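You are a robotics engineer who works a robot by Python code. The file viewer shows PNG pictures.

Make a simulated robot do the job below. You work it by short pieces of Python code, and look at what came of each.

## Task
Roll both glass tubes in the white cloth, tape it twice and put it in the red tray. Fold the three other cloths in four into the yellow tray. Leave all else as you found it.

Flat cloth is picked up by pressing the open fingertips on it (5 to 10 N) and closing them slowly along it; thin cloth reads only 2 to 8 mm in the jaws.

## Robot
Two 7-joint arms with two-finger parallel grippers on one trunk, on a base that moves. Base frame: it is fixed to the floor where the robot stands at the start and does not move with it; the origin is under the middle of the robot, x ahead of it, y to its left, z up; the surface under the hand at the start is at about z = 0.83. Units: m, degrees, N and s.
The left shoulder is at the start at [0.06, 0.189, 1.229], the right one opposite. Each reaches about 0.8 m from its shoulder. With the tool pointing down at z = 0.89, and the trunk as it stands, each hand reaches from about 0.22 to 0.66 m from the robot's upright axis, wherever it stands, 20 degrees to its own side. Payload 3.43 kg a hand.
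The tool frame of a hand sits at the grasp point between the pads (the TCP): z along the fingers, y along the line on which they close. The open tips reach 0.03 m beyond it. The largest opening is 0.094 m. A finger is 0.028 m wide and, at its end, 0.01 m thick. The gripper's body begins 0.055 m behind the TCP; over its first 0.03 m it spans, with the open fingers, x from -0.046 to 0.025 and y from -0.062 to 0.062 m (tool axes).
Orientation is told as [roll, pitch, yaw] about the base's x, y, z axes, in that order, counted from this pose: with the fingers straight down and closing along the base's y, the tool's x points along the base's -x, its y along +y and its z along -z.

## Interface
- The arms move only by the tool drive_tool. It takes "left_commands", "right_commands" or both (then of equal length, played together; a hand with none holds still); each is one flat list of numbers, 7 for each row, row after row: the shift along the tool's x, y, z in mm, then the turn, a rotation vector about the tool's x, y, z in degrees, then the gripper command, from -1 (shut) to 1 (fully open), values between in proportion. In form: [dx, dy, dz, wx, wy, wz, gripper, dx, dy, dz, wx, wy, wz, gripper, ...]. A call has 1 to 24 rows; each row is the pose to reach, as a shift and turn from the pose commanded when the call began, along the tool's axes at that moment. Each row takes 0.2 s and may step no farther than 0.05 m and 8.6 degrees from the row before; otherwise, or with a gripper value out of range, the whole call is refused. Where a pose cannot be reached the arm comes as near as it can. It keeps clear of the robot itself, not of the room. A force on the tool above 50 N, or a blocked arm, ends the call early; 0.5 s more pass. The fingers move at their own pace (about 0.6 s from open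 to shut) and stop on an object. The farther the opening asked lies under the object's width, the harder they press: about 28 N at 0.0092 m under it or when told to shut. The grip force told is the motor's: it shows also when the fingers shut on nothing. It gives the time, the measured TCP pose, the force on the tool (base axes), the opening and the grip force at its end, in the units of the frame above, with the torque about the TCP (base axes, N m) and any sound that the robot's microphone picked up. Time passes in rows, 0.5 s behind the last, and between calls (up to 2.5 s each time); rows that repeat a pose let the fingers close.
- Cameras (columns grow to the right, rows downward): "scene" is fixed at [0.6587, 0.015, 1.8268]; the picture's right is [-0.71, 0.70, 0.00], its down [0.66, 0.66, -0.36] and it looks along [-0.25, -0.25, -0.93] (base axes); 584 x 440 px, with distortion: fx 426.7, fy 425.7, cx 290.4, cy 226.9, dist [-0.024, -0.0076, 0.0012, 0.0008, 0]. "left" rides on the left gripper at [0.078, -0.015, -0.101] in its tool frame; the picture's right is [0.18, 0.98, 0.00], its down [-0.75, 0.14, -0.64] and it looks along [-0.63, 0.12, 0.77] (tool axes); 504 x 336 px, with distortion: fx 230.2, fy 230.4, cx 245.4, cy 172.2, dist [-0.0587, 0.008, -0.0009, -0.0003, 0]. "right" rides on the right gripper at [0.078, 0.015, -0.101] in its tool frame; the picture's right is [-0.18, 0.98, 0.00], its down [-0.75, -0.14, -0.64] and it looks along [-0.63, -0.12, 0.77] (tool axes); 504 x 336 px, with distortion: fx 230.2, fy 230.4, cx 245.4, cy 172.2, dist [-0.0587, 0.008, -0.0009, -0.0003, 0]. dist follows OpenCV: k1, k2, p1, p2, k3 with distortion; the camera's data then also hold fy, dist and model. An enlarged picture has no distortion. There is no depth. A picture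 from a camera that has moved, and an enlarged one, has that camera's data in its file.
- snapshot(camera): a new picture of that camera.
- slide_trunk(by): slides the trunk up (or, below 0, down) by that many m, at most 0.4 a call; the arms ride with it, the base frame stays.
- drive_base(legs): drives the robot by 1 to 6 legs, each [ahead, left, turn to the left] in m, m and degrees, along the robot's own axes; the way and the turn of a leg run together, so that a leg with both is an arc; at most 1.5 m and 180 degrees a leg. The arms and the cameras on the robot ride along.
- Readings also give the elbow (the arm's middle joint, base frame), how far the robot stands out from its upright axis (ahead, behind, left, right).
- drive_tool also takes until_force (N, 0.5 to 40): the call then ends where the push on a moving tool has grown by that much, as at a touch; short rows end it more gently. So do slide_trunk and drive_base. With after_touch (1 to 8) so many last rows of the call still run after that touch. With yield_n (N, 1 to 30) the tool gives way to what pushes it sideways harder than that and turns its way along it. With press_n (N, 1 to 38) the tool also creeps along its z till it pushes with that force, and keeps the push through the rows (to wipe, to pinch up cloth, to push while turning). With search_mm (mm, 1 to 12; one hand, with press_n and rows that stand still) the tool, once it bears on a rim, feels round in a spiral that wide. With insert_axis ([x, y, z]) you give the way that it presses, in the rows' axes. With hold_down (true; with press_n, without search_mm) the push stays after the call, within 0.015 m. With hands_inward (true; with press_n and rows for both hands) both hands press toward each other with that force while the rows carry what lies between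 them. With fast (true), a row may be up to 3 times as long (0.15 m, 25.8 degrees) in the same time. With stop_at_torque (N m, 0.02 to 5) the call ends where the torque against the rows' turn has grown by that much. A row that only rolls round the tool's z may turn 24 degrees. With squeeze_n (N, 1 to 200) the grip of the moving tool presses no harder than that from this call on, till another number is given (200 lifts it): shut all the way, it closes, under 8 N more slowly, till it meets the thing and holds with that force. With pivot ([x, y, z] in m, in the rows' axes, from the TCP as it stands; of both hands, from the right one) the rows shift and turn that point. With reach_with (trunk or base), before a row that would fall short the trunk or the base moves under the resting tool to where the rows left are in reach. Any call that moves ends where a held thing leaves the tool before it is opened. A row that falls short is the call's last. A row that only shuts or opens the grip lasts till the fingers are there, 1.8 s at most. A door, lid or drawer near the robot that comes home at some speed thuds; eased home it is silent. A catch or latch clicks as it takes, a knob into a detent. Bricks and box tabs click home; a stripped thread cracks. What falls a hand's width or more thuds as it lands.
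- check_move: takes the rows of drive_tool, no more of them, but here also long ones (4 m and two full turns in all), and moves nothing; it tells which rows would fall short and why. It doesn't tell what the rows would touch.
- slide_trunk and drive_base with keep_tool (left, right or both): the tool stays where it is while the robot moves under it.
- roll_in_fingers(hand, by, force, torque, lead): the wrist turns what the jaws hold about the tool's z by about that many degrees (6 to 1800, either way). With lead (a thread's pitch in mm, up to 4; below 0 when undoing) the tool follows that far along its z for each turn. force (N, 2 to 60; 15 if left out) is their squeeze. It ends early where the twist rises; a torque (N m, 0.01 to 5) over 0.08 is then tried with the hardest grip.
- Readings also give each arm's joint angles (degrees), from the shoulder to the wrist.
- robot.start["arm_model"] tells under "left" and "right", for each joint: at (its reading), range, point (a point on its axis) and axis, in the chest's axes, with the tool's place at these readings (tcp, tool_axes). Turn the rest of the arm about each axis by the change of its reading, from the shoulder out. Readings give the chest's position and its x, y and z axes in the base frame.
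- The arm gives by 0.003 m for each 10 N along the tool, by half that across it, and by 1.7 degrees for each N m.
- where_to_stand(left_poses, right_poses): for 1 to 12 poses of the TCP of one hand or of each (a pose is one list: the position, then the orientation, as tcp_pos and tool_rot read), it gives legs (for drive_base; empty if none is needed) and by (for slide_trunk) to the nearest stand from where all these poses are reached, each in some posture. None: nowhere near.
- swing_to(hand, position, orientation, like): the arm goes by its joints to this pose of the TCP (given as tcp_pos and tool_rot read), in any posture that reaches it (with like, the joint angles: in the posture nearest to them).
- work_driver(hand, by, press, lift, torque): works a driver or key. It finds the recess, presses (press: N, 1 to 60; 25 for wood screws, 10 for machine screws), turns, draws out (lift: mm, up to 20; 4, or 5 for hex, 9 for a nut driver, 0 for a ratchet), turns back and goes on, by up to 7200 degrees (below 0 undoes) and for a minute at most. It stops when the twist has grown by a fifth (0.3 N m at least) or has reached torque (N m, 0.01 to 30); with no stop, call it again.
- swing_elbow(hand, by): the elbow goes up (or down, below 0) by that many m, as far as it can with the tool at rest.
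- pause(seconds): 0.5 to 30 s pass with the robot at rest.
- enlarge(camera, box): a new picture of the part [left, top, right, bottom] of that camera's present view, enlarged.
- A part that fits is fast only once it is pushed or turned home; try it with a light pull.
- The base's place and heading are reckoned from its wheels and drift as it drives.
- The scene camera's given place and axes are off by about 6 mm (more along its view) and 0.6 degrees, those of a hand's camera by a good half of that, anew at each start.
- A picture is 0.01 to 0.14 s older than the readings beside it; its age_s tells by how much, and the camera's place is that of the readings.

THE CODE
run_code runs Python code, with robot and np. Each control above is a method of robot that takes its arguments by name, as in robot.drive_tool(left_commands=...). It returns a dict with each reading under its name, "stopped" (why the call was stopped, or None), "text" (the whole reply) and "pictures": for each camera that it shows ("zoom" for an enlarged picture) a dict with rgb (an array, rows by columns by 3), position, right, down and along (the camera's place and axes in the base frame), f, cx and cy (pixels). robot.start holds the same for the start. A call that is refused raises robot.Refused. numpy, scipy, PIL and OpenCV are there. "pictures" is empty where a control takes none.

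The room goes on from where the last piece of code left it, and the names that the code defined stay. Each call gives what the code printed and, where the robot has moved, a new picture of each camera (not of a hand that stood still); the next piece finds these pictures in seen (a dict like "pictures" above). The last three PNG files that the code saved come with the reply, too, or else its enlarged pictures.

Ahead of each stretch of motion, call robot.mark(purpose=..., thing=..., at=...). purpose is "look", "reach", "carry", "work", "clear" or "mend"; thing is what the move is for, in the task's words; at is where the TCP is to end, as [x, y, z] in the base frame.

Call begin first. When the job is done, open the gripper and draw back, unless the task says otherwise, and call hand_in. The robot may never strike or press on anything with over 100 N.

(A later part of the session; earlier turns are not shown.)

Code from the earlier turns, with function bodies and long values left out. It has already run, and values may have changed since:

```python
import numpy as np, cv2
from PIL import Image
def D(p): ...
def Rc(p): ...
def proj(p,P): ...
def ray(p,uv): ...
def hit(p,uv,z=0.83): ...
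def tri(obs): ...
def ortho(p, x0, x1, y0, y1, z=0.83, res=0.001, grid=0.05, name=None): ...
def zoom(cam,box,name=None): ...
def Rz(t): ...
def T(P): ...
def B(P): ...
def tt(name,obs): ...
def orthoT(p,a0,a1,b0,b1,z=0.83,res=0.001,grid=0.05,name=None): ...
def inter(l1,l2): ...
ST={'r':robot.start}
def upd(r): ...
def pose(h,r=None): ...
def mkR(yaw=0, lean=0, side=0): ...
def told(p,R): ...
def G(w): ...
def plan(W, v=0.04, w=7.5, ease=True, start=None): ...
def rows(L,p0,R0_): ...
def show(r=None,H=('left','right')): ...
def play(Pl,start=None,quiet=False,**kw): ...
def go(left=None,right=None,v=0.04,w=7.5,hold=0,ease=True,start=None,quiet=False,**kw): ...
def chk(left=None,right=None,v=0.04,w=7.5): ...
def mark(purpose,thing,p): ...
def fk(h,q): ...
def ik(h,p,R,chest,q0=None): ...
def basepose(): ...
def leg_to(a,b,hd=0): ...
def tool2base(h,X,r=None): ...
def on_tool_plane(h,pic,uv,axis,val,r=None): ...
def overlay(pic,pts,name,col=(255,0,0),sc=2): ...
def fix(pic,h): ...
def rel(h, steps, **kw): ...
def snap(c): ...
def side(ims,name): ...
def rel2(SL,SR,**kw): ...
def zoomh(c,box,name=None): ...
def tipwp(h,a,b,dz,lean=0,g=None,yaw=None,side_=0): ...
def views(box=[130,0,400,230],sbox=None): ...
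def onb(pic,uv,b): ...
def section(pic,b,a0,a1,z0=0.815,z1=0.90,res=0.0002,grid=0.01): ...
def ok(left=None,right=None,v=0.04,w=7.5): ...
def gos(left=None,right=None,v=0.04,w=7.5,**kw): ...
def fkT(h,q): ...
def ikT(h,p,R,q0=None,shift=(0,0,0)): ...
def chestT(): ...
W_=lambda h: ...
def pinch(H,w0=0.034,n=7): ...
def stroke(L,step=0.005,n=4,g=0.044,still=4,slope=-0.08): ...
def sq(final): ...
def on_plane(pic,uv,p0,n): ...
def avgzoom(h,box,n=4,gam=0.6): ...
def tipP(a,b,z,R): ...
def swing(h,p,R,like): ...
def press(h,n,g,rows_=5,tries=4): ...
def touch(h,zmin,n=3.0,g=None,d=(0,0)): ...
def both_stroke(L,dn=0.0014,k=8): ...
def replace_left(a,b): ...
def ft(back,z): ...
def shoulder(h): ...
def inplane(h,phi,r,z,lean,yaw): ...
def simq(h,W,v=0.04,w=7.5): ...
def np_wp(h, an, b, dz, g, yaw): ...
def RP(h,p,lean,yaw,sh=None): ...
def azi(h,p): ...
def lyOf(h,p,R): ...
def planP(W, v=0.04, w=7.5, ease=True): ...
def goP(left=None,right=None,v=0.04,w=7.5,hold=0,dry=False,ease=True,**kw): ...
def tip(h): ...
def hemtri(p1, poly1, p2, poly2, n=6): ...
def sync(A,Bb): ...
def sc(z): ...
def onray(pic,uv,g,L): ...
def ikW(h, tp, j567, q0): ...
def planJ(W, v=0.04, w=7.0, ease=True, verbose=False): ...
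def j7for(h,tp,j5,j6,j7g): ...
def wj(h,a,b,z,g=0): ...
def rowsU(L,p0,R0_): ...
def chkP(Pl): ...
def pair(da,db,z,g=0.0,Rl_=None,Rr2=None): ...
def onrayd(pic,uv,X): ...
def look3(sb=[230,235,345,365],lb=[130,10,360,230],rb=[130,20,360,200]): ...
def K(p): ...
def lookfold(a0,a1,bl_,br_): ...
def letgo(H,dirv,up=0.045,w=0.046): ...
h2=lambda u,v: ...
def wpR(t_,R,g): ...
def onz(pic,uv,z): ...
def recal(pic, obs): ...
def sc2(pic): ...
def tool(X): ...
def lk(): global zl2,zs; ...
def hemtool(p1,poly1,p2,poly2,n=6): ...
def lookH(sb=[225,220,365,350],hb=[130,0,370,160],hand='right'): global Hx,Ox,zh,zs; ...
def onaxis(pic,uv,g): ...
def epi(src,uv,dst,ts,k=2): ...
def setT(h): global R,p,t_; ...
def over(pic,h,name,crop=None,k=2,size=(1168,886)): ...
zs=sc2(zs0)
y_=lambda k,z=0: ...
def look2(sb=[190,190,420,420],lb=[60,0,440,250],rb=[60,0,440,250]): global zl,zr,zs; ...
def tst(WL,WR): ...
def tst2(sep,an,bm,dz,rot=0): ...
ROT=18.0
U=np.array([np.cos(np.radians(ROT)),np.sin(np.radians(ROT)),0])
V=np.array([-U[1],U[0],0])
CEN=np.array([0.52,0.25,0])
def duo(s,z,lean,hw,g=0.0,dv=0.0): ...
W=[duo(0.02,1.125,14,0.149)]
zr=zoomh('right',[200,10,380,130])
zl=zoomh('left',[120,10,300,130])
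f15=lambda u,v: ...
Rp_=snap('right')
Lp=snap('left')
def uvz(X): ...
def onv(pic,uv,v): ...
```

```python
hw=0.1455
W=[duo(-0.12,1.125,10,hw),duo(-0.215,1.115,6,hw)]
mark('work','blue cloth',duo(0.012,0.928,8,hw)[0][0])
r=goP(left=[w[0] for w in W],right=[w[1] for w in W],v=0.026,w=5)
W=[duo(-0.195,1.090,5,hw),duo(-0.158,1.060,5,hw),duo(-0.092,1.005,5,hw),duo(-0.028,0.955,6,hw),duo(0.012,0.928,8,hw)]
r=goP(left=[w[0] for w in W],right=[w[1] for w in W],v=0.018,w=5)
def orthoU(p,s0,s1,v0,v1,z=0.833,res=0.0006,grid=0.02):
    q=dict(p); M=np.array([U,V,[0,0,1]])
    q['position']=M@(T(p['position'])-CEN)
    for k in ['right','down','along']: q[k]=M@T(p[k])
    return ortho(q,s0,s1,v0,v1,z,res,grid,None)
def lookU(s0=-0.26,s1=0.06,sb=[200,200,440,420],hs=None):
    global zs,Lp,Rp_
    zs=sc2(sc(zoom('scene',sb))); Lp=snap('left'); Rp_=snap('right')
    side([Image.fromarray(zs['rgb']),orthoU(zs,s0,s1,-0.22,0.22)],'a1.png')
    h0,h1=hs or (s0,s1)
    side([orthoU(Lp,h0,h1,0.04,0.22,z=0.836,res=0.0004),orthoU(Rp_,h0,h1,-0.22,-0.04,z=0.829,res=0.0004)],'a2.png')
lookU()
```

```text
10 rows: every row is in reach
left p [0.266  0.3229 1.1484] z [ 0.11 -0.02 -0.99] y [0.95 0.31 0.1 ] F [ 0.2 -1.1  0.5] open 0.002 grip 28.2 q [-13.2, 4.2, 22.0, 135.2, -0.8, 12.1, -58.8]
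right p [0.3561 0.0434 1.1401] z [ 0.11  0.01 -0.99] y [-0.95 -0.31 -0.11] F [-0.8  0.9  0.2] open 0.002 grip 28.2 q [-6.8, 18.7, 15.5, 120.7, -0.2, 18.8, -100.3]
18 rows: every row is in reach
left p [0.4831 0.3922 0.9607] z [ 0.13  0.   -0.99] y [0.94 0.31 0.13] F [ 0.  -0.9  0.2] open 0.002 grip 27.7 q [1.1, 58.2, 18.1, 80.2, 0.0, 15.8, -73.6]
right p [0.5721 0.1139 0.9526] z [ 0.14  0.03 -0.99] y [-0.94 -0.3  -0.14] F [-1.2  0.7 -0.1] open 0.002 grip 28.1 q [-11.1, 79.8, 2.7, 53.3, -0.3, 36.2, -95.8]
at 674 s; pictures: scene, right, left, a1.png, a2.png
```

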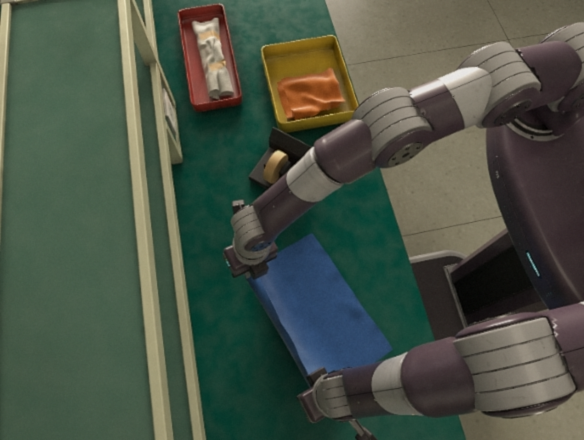

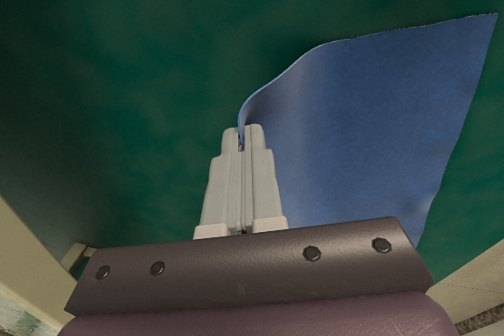

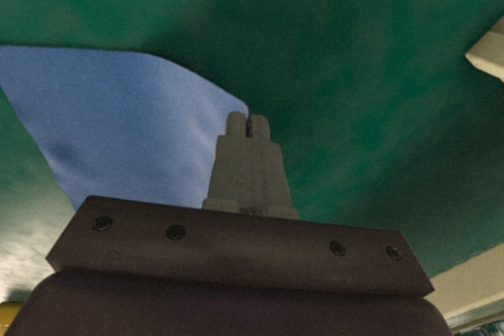

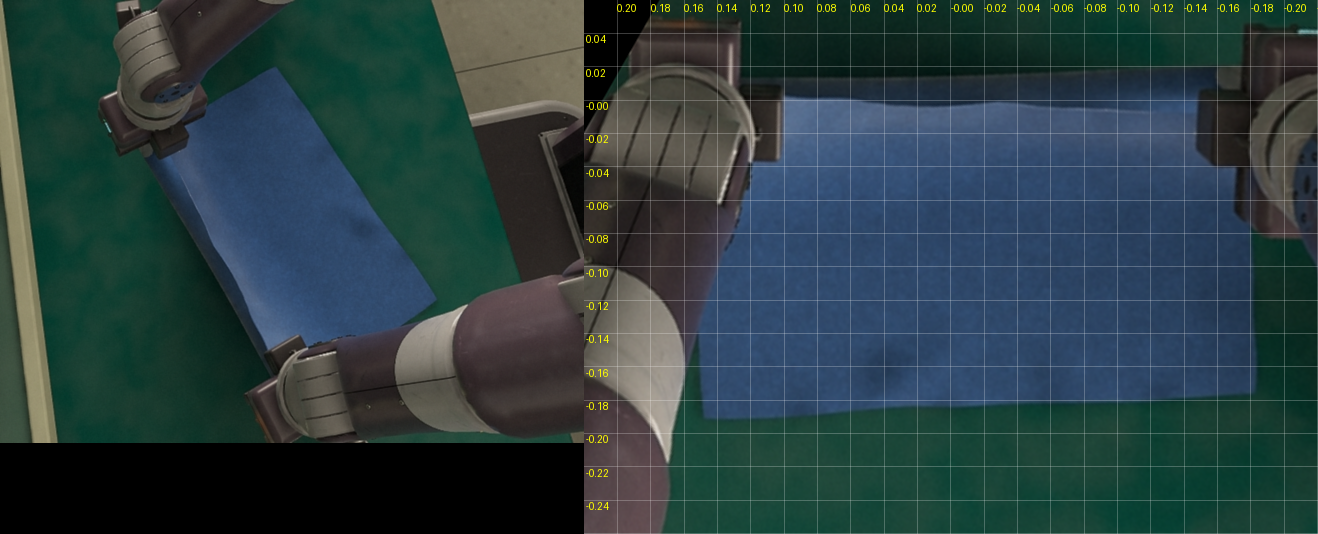

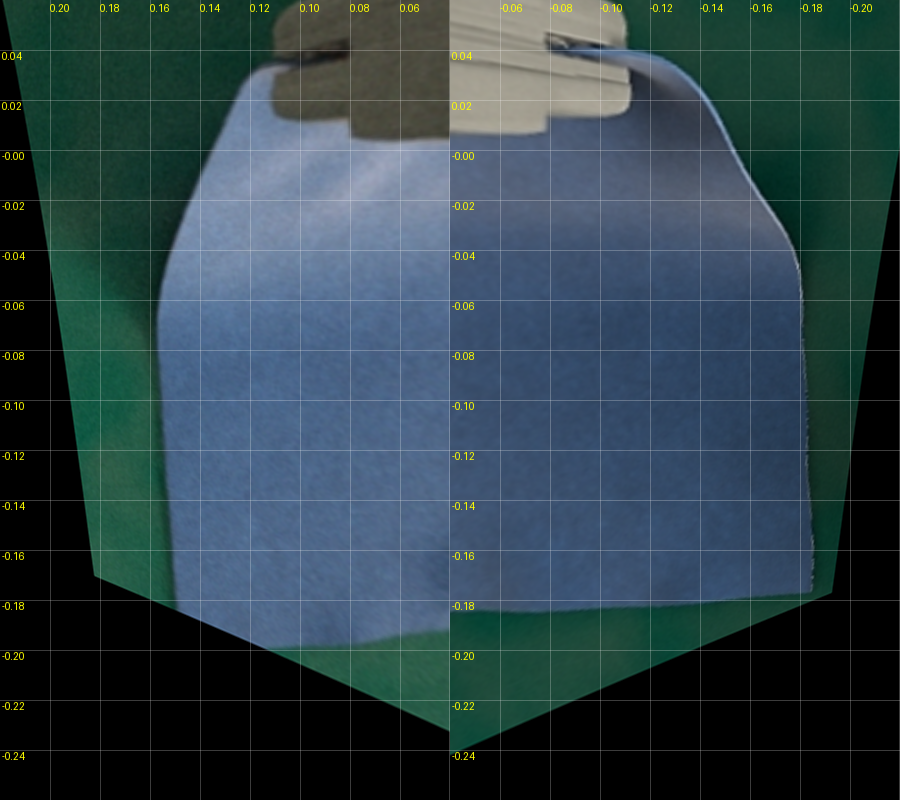

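```python
def duo2(s,z,lean,k=1.0,g=0.0,sk=0.009,dv=-0.006):
    a,b=duo(s,z,lean,hw,g,dv*k); return (a[0]-U*sk*k,)+a[1:],(b[0]+U*sk*k,)+b[1:]
W=[duo2(-0.05,0.925,8,0.5),duo2(-0.102,0.897,6),duo2(-0.132,0.866,3),duo2(-0.144,0.846,0)]
mark('work','blue cloth',W[-1][0][0])
r=goP(left=[w[0] for w in W],right=[w[1] for w in W],v=0.016,w=5)
lookU(-0.26,0.02)
print(uvz(tip('left')),uvz(tip('right')))
```

```text
14 rows: every row is in reach
left p [0.3307 0.3361 0.8792] z [ 0. -0. -1.] y [0.95 0.3  0.  ] F [ 0.7 -2.   0.3] open 0.002 grip 28.4 q [-8.2, 58.0, 33.8, 90.9, -0.6, -3.1, -64.1]
right p [0.4378 0.0628 0.8733] z [-0.  0. -1.] y [-0.95 -0.31  0.  ] F [-1.2  1.7  0.2] open 0.002 grip 28.0 q [-8.0, 71.8, 17.5, 74.2, 0.1, 16.5, -99.8]
[-0.1534  0.1404  0.8492] [-0.1361 -0.1526  0.8433]
at 677 s; pictures: scene, right, left, a1.png, a2.png
```

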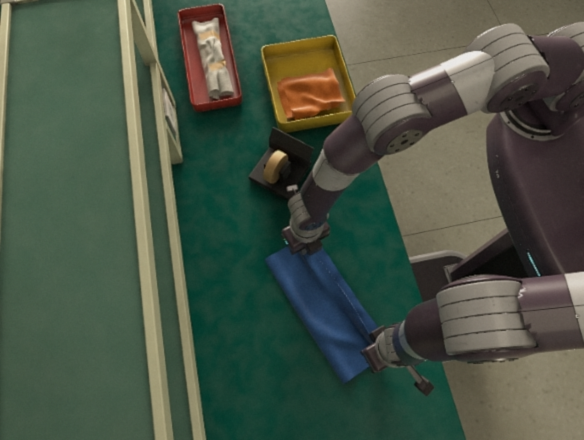

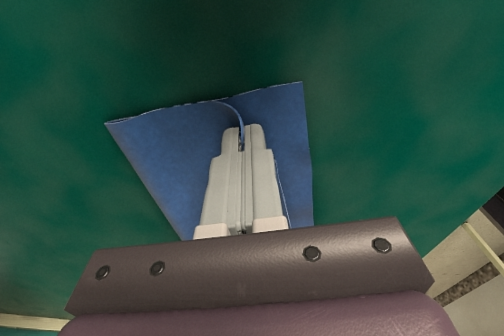

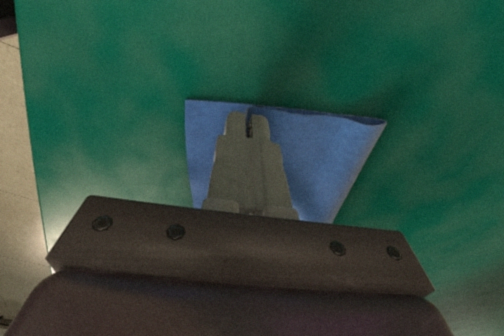

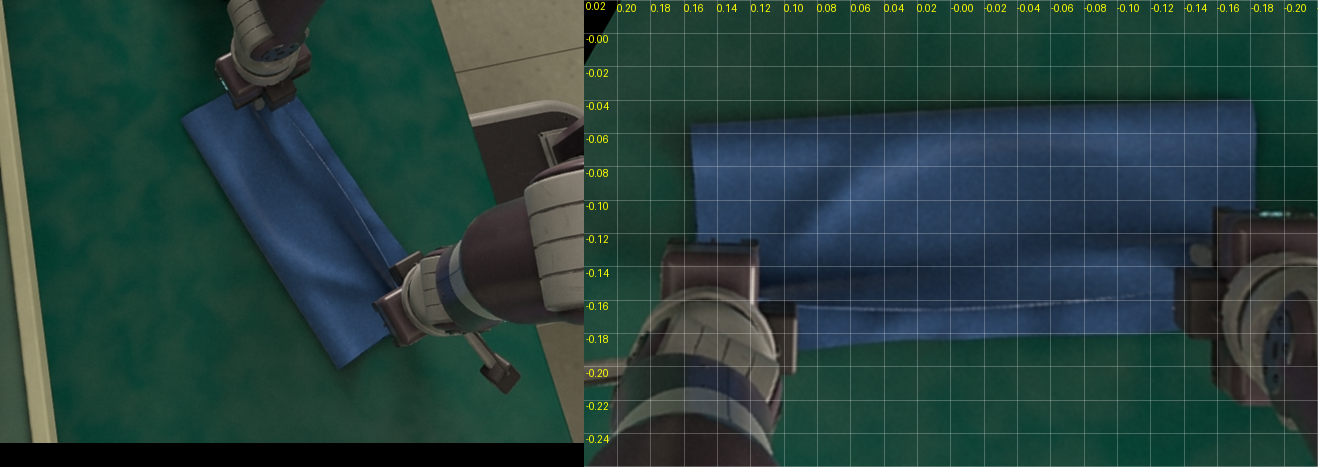

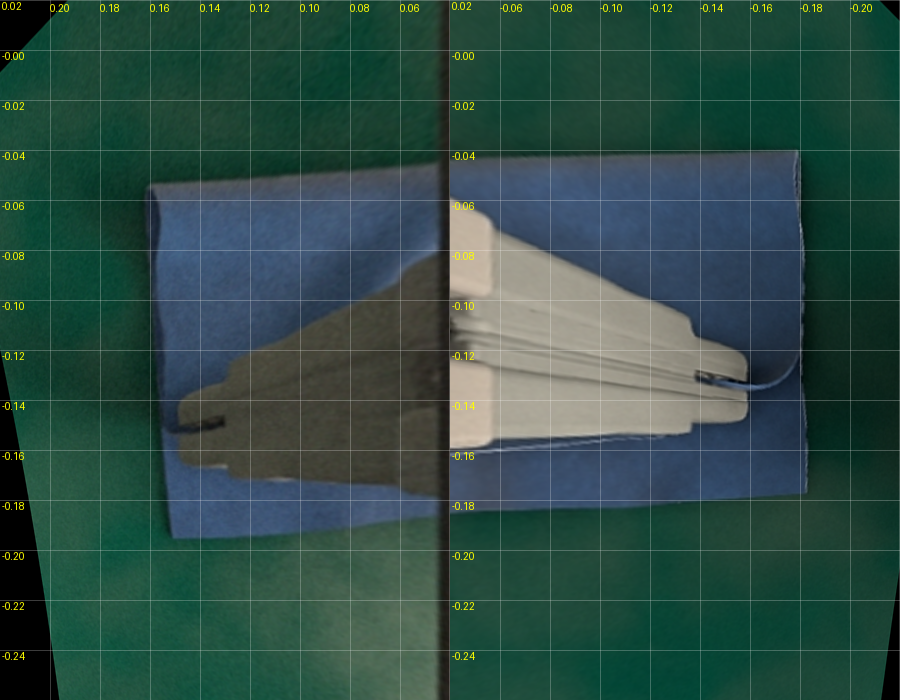

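```python
mark('clear','blue cloth',pose('left')[0]-U*0.02+[0,0,0.045])
r=letgo(('left','right'),-U,up=0.05,w=0.046)
lookU(-0.26,0.02)
```

```text
left p [0.3121 0.3303 0.9288] z [ 0. -0. -1.] y [0.95 0.3  0.  ] F [-0.3  0.1  0.2] open 0.0458 grip 0.0 q [-9.8, 47.1, 35.3, 100.8, -0.9, -3.5, -62.3]
right p [0.419  0.0572 0.9229] z [-0.  0. -1.] y [-0.95 -0.31  0.  ] F [-0.6 -0.2  0.1] open 0.0455 grip 0.0 q [-7.5, 60.3, 20.4, 84.8, 0.4, 14.5, -100.5]
at 679 s; pictures: scene, right, left, a1.png, a2.png
```

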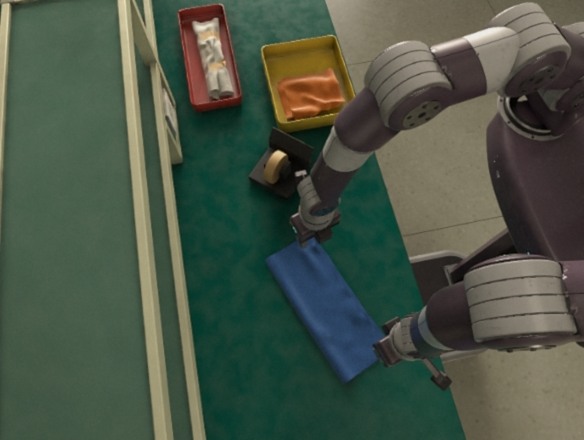

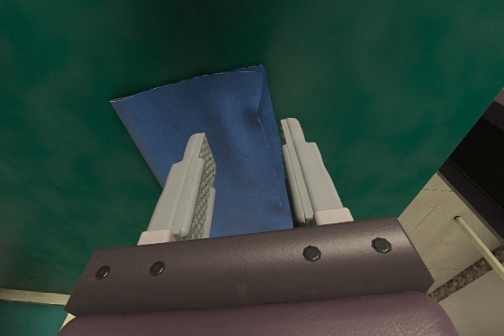

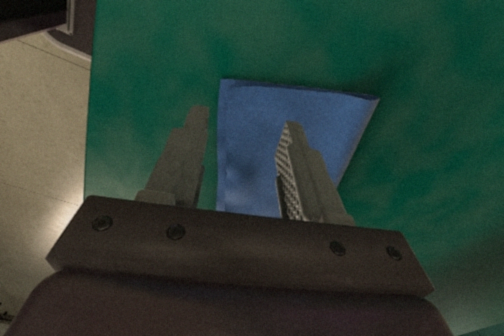

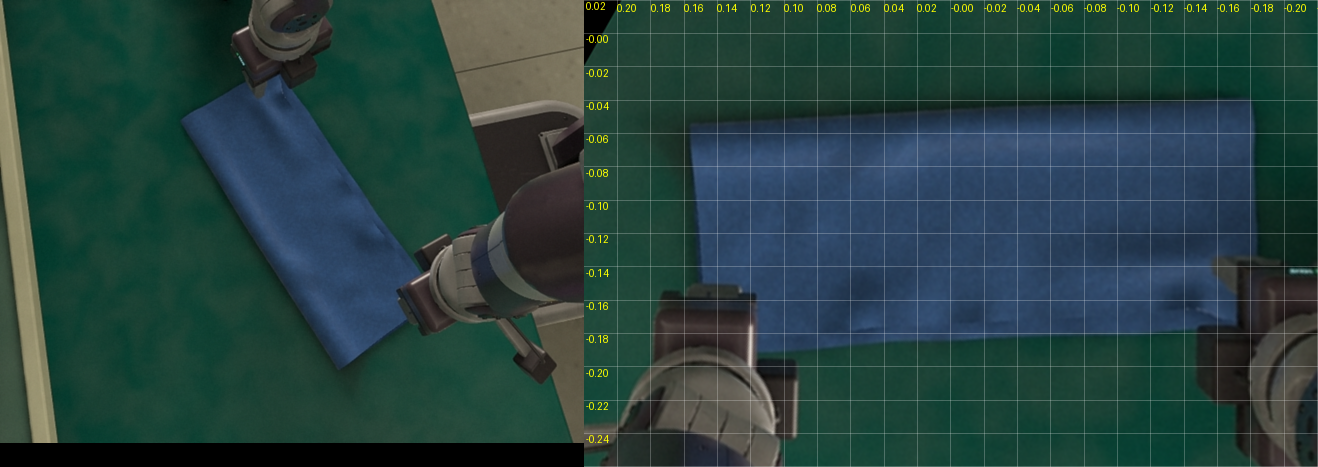

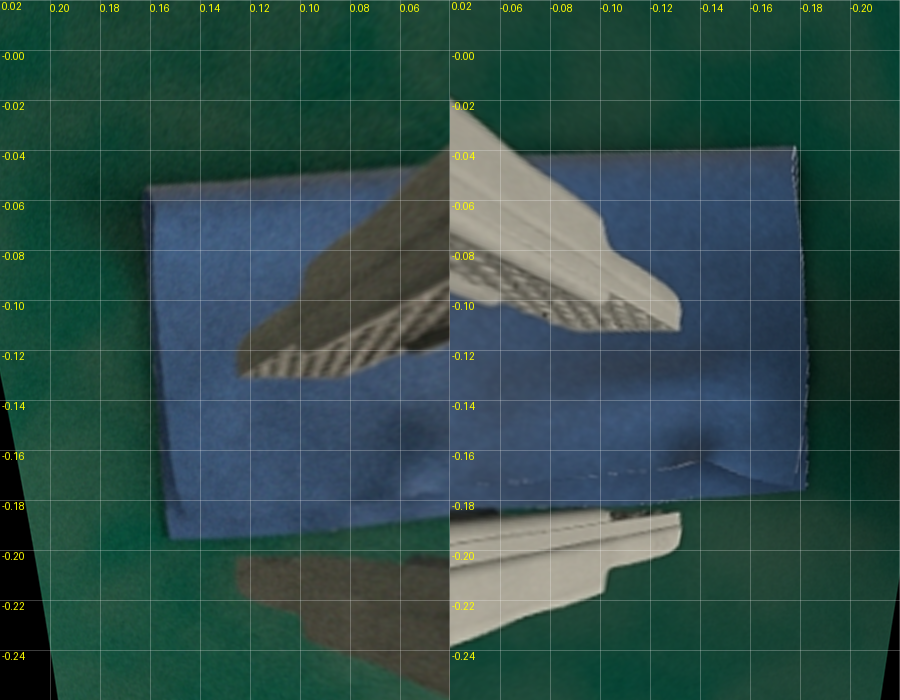

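```python
def S3(s,v,z): return CEN+U*s+V*v+np.array([0,0,z])
Y2=ROT+1.7
WL=[(S3(-0.095,0.05,0.895),2,-130,0.05),(S3(-0.071,-0.009,0.866),2,-180+Y2,0.052),(S3(-0.070,-0.011,0.846),1,-180+Y2,0.052)]
WR=[(S3(-0.185,-0.08,0.895),0,55,0.044),(S3(-0.187,-0.02,0.885),0,Y2,0.044),(S3(-0.186,-0.017,0.872),0,Y2,0.044)]
mark('reach','the midline of the blue cloth',S3(-0.07,-0.011,0.868))
r=goP(left=WL,right=WR,v=[0.03,0.03,0.018],w=7.5)
r=rel('left',[([0,0,0],0.052)]*6,press_n=7,squeeze_n=200); print(uvz(tip('left')))
def lookM():
    global zs,Lp,Rp_,zl,zr
    zs=sc2(sc(zoom('scene',[240,220,410,400]))); Lp=snap('left'); Rp_=snap('right'); zl=zoomh('left',[150,50,350,180]); zr=zoomh('right',[150,50,350,180])
    side([Image.fromarray(zl['rgb']).resize((756,498)),Image.fromarray(zr['rgb']).resize((756,498))],'a1.png')
    side([orthoU(Lp,-0.22,-0.02,-0.2,0.18,z=0.838,res=0.0005),orthoU(Rp_,-0.22,-0.02,-0.2,0.18,z=0.829,res=0.0005)],'a2.png')
lookM()
```

```text
15 rows: every row is in reach
left p [0.4574 0.2183 0.8763] z [ 0.02 -0.   -1.  ] y [ 0.34 -0.94  0.01] F [-0.3  0.1  0.6] open 0.0517 grip 0.0 q [-20.7, 77.2, 13.6, 63.1, -0.5, 24.7, -139.7]
right p [0.35   0.177  0.9016] z [ 0.  0. -1.] y [-0.34  0.94  0.  ] F [-0.6 -0.3  0.3] open 0.0455 grip 0.1 q [-27.8, 60.2, 24.8, 86.9, -0.5, 7.9, 9.3]
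left p [0.4584 0.2183 0.8666] z [ 0.02 -0.   -1.  ] y [ 0.34 -0.94  0.01] F [-0.9  0.4  7.3] open 0.0517 grip 0.3 q [-20.6, 79.5, 13.1, 61.0, -0.7, 25.2, -139.6]
[-0.0678 -0.0113  0.8366]
at 685 s; pictures: scene, right, left, a1.png, a2.png
```

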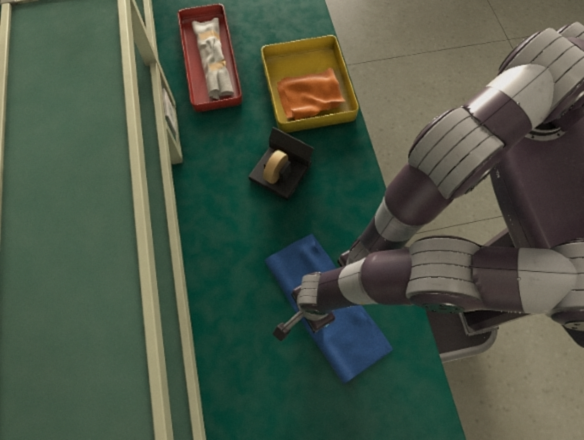

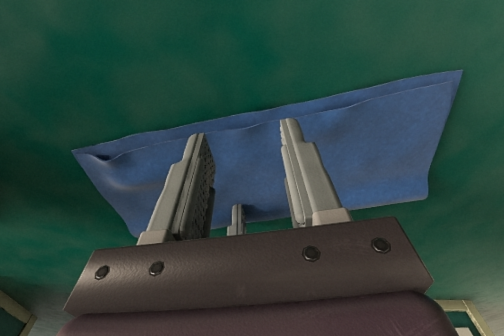

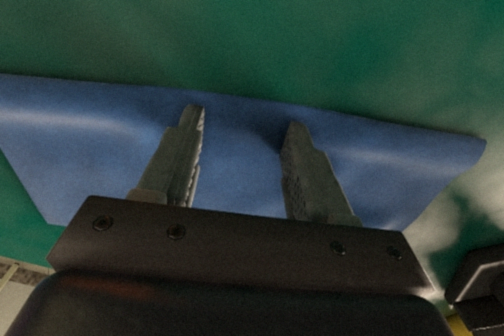

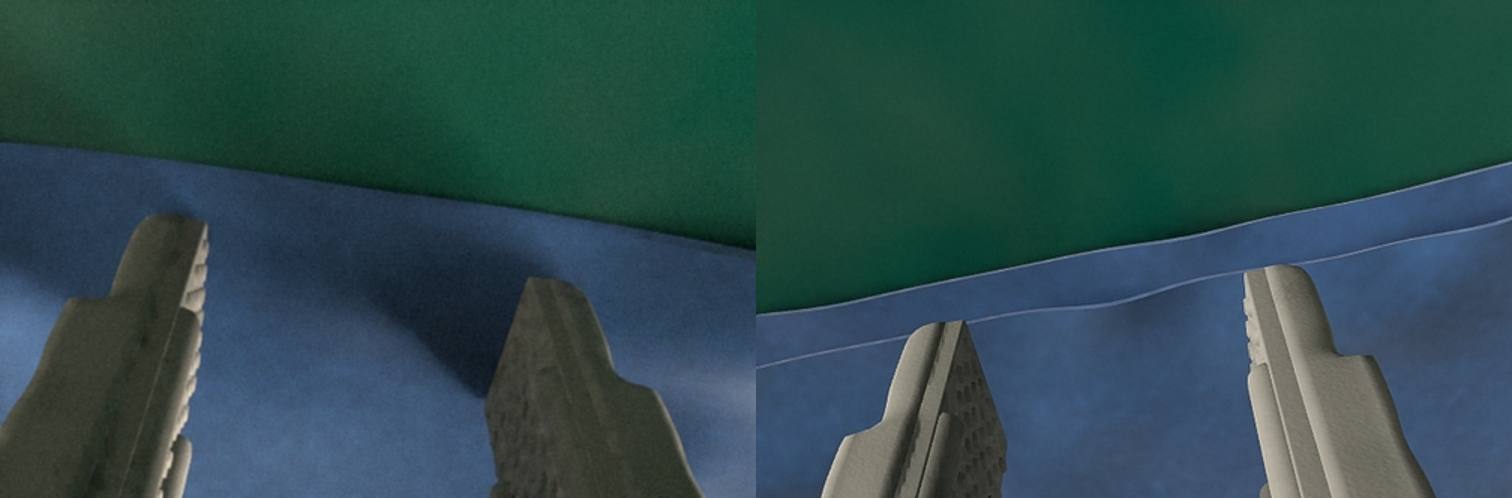

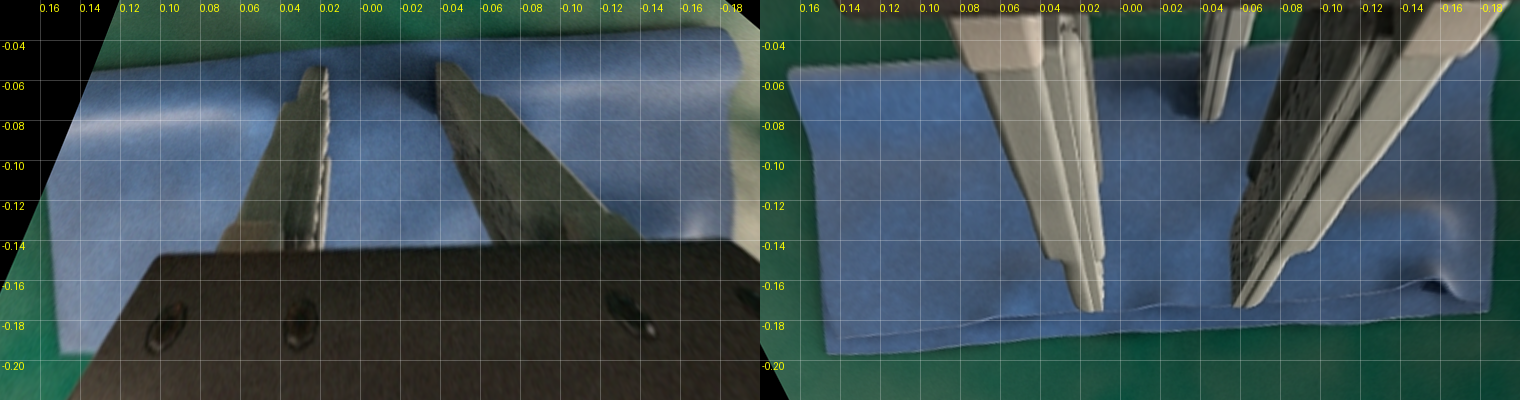

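```python
mark('work','pinch up the midline of the blue cloth',pose('left')[0])
r=rel('left',[([0,0,0],w) for w in (0.046,0.04,0.034,0.028,0.022,0.016,0.008,0,0)],press_n=7)
if r['left_opening']>0.0012:
    r=rel('left',[([0,0,0.006],0),([0,0,0.014],0)])
lookM(); print(uvz(tip('left')))
```

```text
left p [0.4586 0.2184 0.8674] z [ 0.02 -0.   -1.  ] y [ 0.34 -0.94  0.01] F [-0.2  0.6  8.4] open 0.004 grip 19.1 q [-20.6, 79.3, 13.1, 61.1, -0.8, 25.2, -139.4]
left p [0.4581 0.2179 0.8785] z [ 0.02 -0.   -1.  ] y [ 0.34 -0.94  0.01] F [-0.1  0.1  0.3] open 0.0022 grip 15.2 q [-20.8, 76.8, 13.8, 63.2, -1.0, 24.8, -139.1]
[-0.0682 -0.0116  0.8485]
at 690 s; pictures: scene, left, a1.png, a2.png
```

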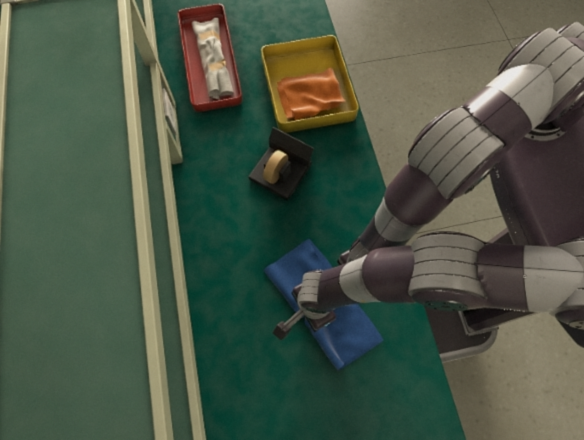

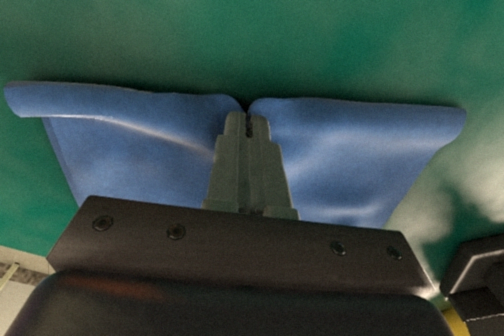

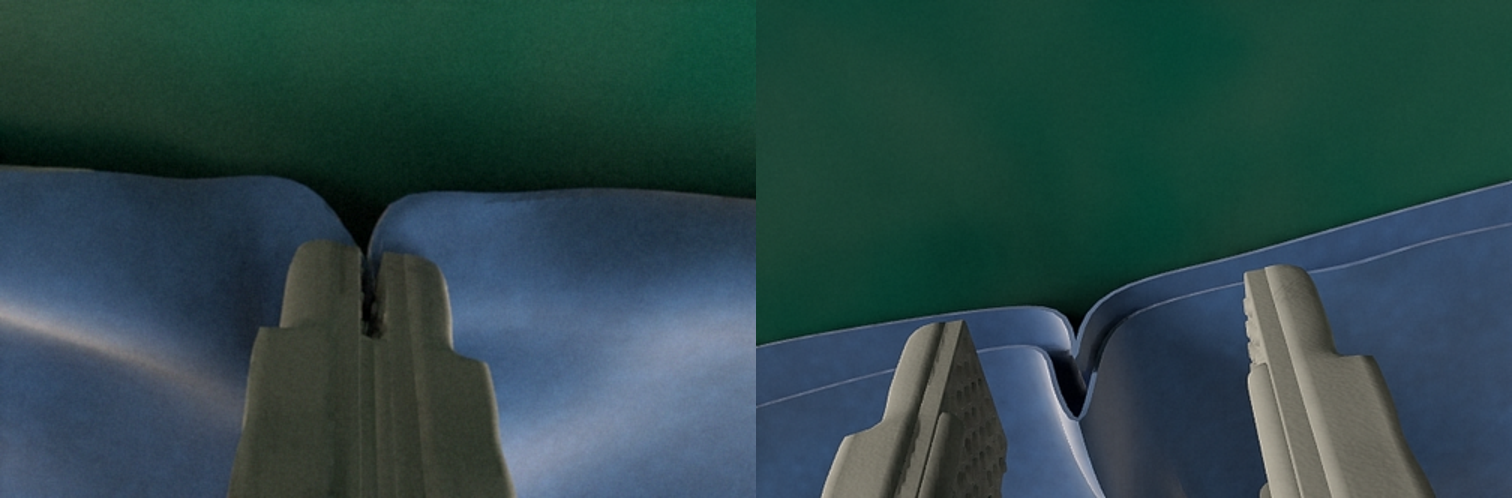

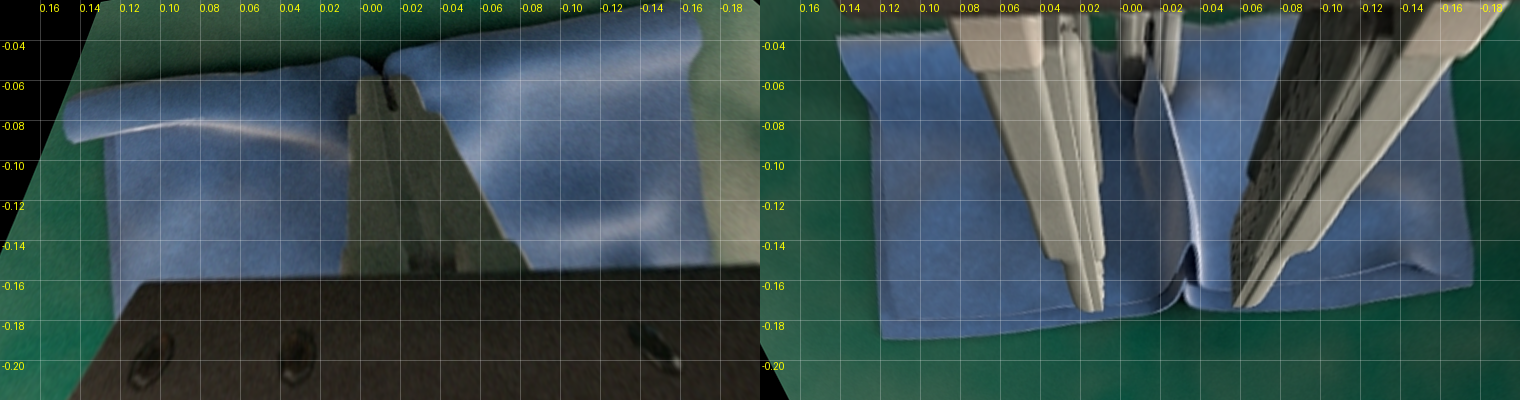

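```python
Yr=ROT+5
Rq=Rz(Yr)@mkR(0,5)
W=[wpR(S3(-0.174,-0.026,0.858),Rq,0.032),wpR(S3(-0.168,-0.027,0.836),Rq,0.03)]
Pl=planP({'right':[(S3(-0.174,-0.026,0.858),5,Yr,0.032),(S3(-0.168,-0.027,0.836),5,Yr,0.03)]},0.012,7.5,True)
print(chkP(Pl))
print(ST['r']['right_joint angles'])
```

```text
5 rows: every row is in reach
True
[-27.8, 60.1, 24.8, 87.0, -0.5, 7.9, 9.3]
at 690 s; pictures: scene
```

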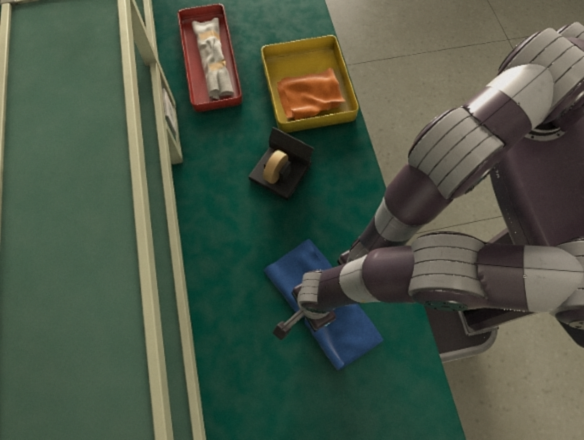

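```python
mark('reach','the midline of the blue cloth',Pl['right'][-1][0])
r=play(Pl)
r=rel('right',[([0,0,0],0.03)]*5,press_n=6,squeeze_n=200); print(uvz(tip('right')))
lookM()
```

```text
right p [0.3661 0.1712 0.8653] z [ 0.07  0.04 -1.  ] y [-0.39  0.92  0.01] F [-0.6 -0.   0.2] open 0.0297 grip 0.2 q [-25.8, 66.6, 25.1, 82.1, 2.1, 1.5, 1.3]
right p [0.3674 0.172  0.8584] z [ 0.07  0.04 -1.  ] y [-0.39  0.92  0.01] F [-0.7 -0.6  4. ] open 0.0297 grip 0.1 q [-25.8, 67.9, 25.2, 80.5, 3.2, 1.6, 0.2]
[-0.1668 -0.0266  0.8285]
at 692 s; pictures: scene, right, a1.png, a2.png
```

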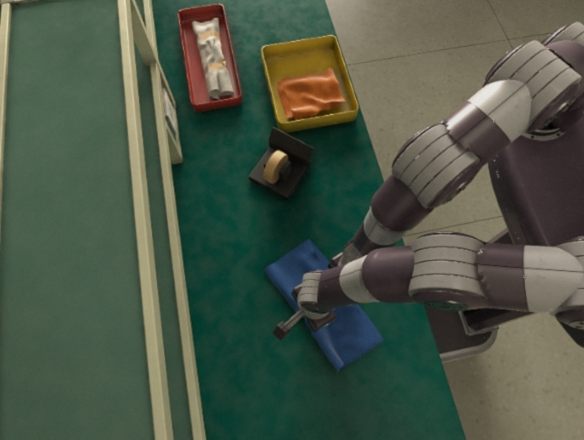

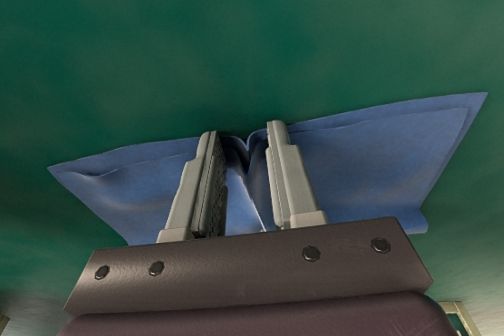

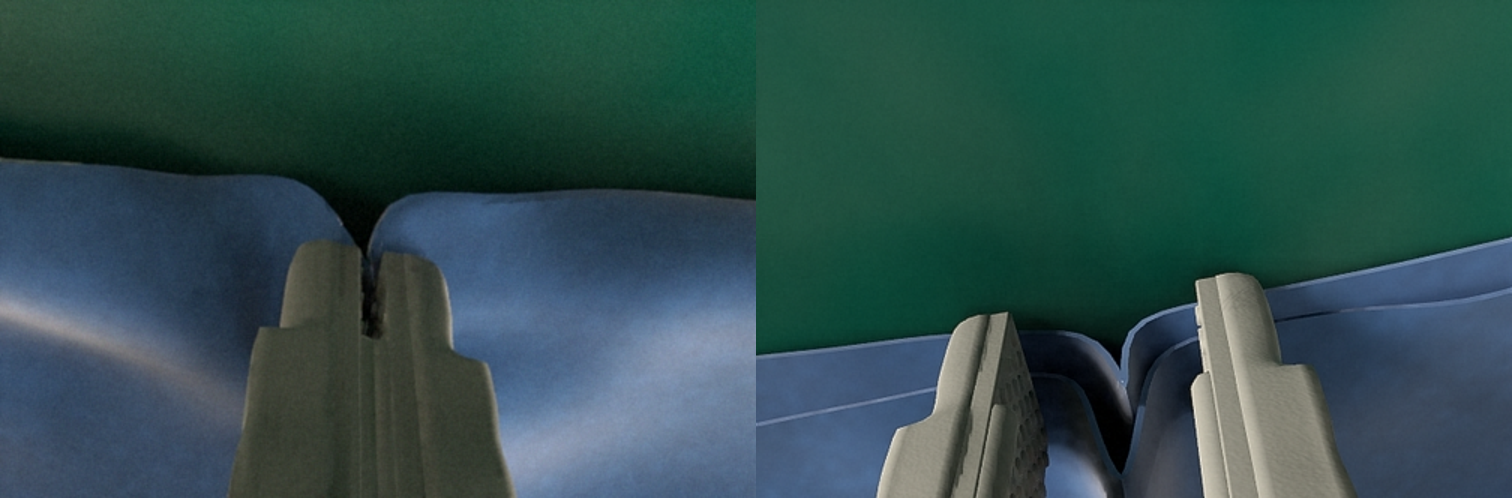

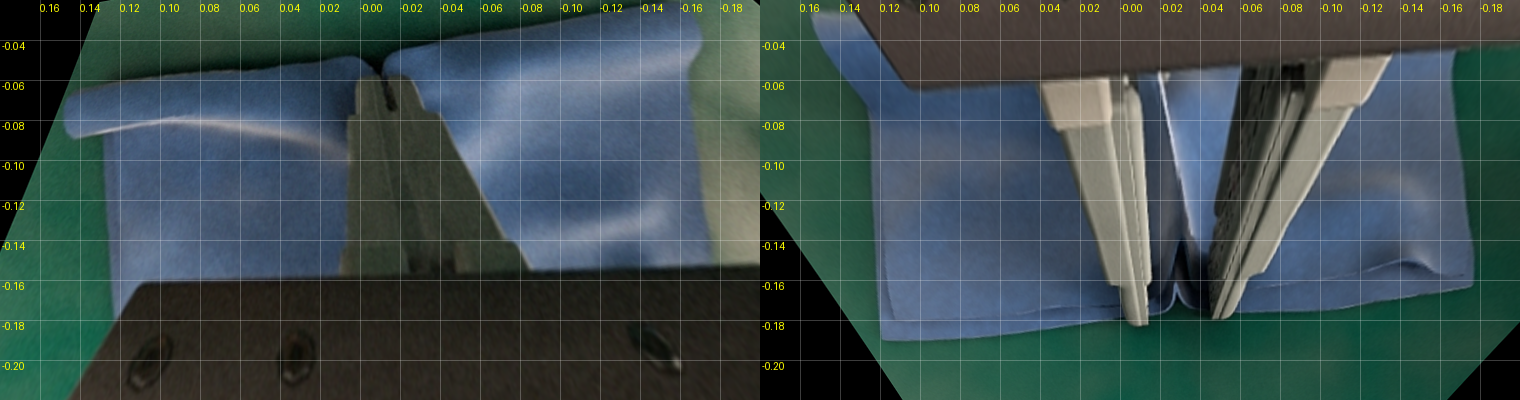

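```python
mark('work','pinch up the midline of the blue cloth',pose('right')[0])
r=rel('right',[([0,0,0],w) for w in (0.025,0.02,0.014,0.007,0,0)],press_n=6)
z1=zoomh('right',[170,70,330,175])
if r['right_opening']>0.0012 and r['right_grasp_force']>3:
    mark('work','fold the blue cloth a second time',pose('left')[0]+[0,0,0.2])
    r=rel2([([0,0,z],0) for z in (0.002,0.010,0.028,0.046)],[([0,0,z],0) for z in (0.006,0.018,0.038,0.056)])
zl=zoomh('left',[100,20,400,220]); zr=zoomh('right',[100,20,400,220])
side([Image.fromarray(z['rgb']).resize((756,498)) for z in (zl,zr)],'a2.png'); Image.fromarray(z1['rgb']).resize((756,498)).save('a1.png')
print(uvz(tip('left')),uvz(tip('right')))
```

```text
right p [0.3678 0.1718 0.8583] z [ 0.07  0.04 -1.  ] y [-0.39  0.92  0.01] F [-1.   0.8  5.6] open 0.0064 grip 18.5 q [-25.7, 67.6, 25.9, 80.0, 4.6, 1.6, -1.3]
left p [0.458  0.2184 0.9243] z [ 0.02 -0.   -1.  ] y [ 0.34 -0.94  0.01] F [-1.3 -0.5  0.5] open 0.0022 grip 14.9 q [-20.7, 68.2, 15.0, 69.7, -0.9, 25.7, -139.3]
right p [0.3677 0.1718 0.9125] z [ 0.07  0.04 -1.  ] y [-0.39  0.92  0.01] F [ 0.5  0.5 -0.4] open 0.0064 grip 18.7 q [-25.7, 57.6, 26.0, 88.2, 2.5, 3.2, 0.8]
[-0.0681 -0.0111  0.8943] [-0.1665 -0.0268  0.8826]
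at 696 s; pictures: scene, right, left, a2.png, a1.png
```

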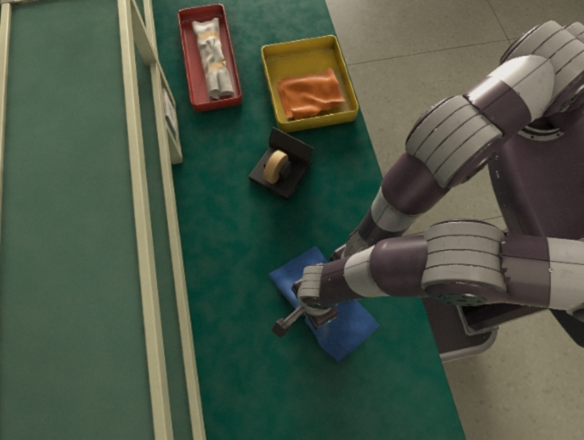

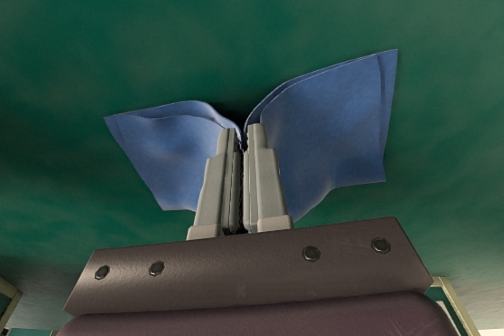

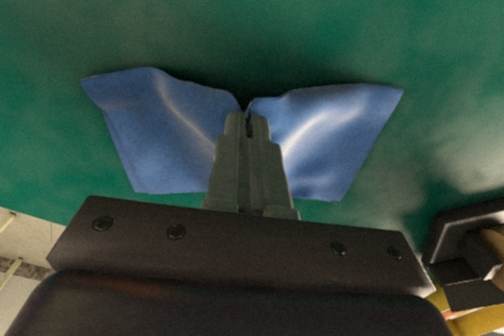

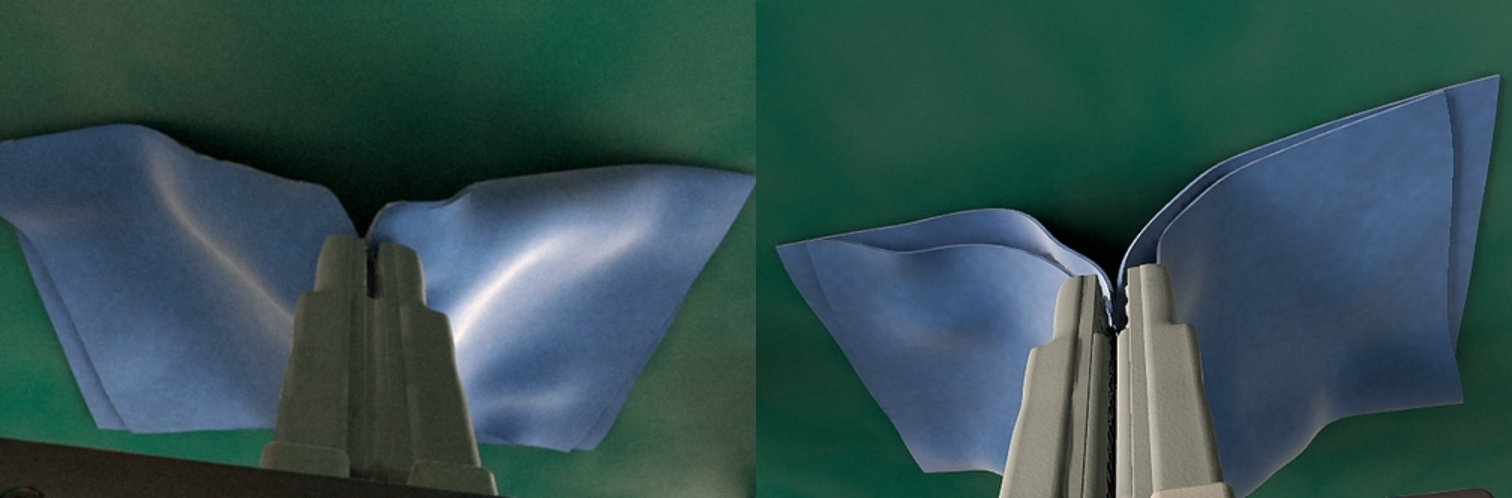

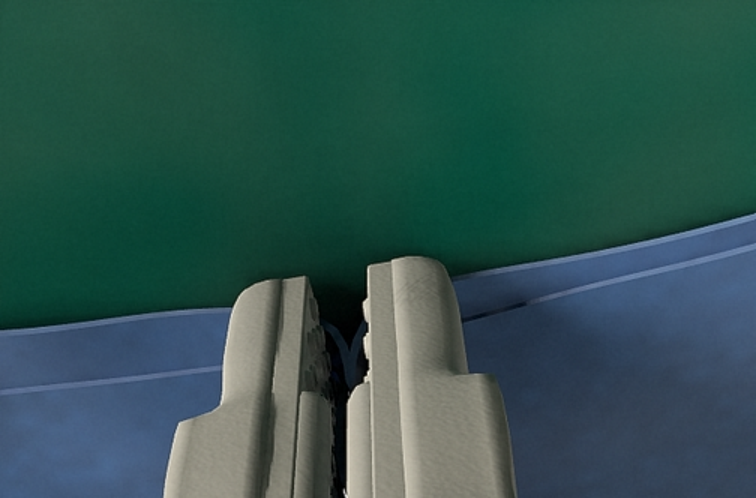

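```python
mark('work','fold the blue cloth a second time',pose('left')[0]+[0,0,0.19])
WL=[wpR(tip('left')+[0,0,0.19],pose('left')[1],0)]; WR=[wpR(tip('right')+[0,0,0.193],pose('right')[1],0)]
r=gos(left=WL,right=WR,v=0.022)
robot.pause(seconds=0.6)
zl=zoomh('left',[130,10,370,170]); zr=zoomh('right',[130,10,370,170]); zs=sc(zoom('scene',[250,220,410,370]))
side([Image.fromarray(z['rgb']).resize((756,498)) for z in (zl,zr)],'a2.png'); Image.fromarray(zs['rgb']).resize((876,664)).save('a1.png')
```

```text
10 rows: every row is in reach
left p [0.4583 0.2182 1.1148] z [ 0.02 -0.01 -1.  ] y [ 0.34 -0.94  0.01] F [-2.4 -1.2  1. ] open 0.0022 grip 15.0 q [-20.6, 42.0, 11.6, 83.8, -0.2, 41.3, -139.9]
right p [0.367  0.1724 1.1047] z [ 0.07  0.04 -1.  ] y [-0.39  0.92  0.01] F [ 1.8  0.9 -0.4] open 0.0064 grip 18.9 q [-25.9, 27.7, 19.7, 105.5, 0.1, 22.3, 3.4]
at 700 s; pictures: scene, right, left, a2.png, a1.png
```

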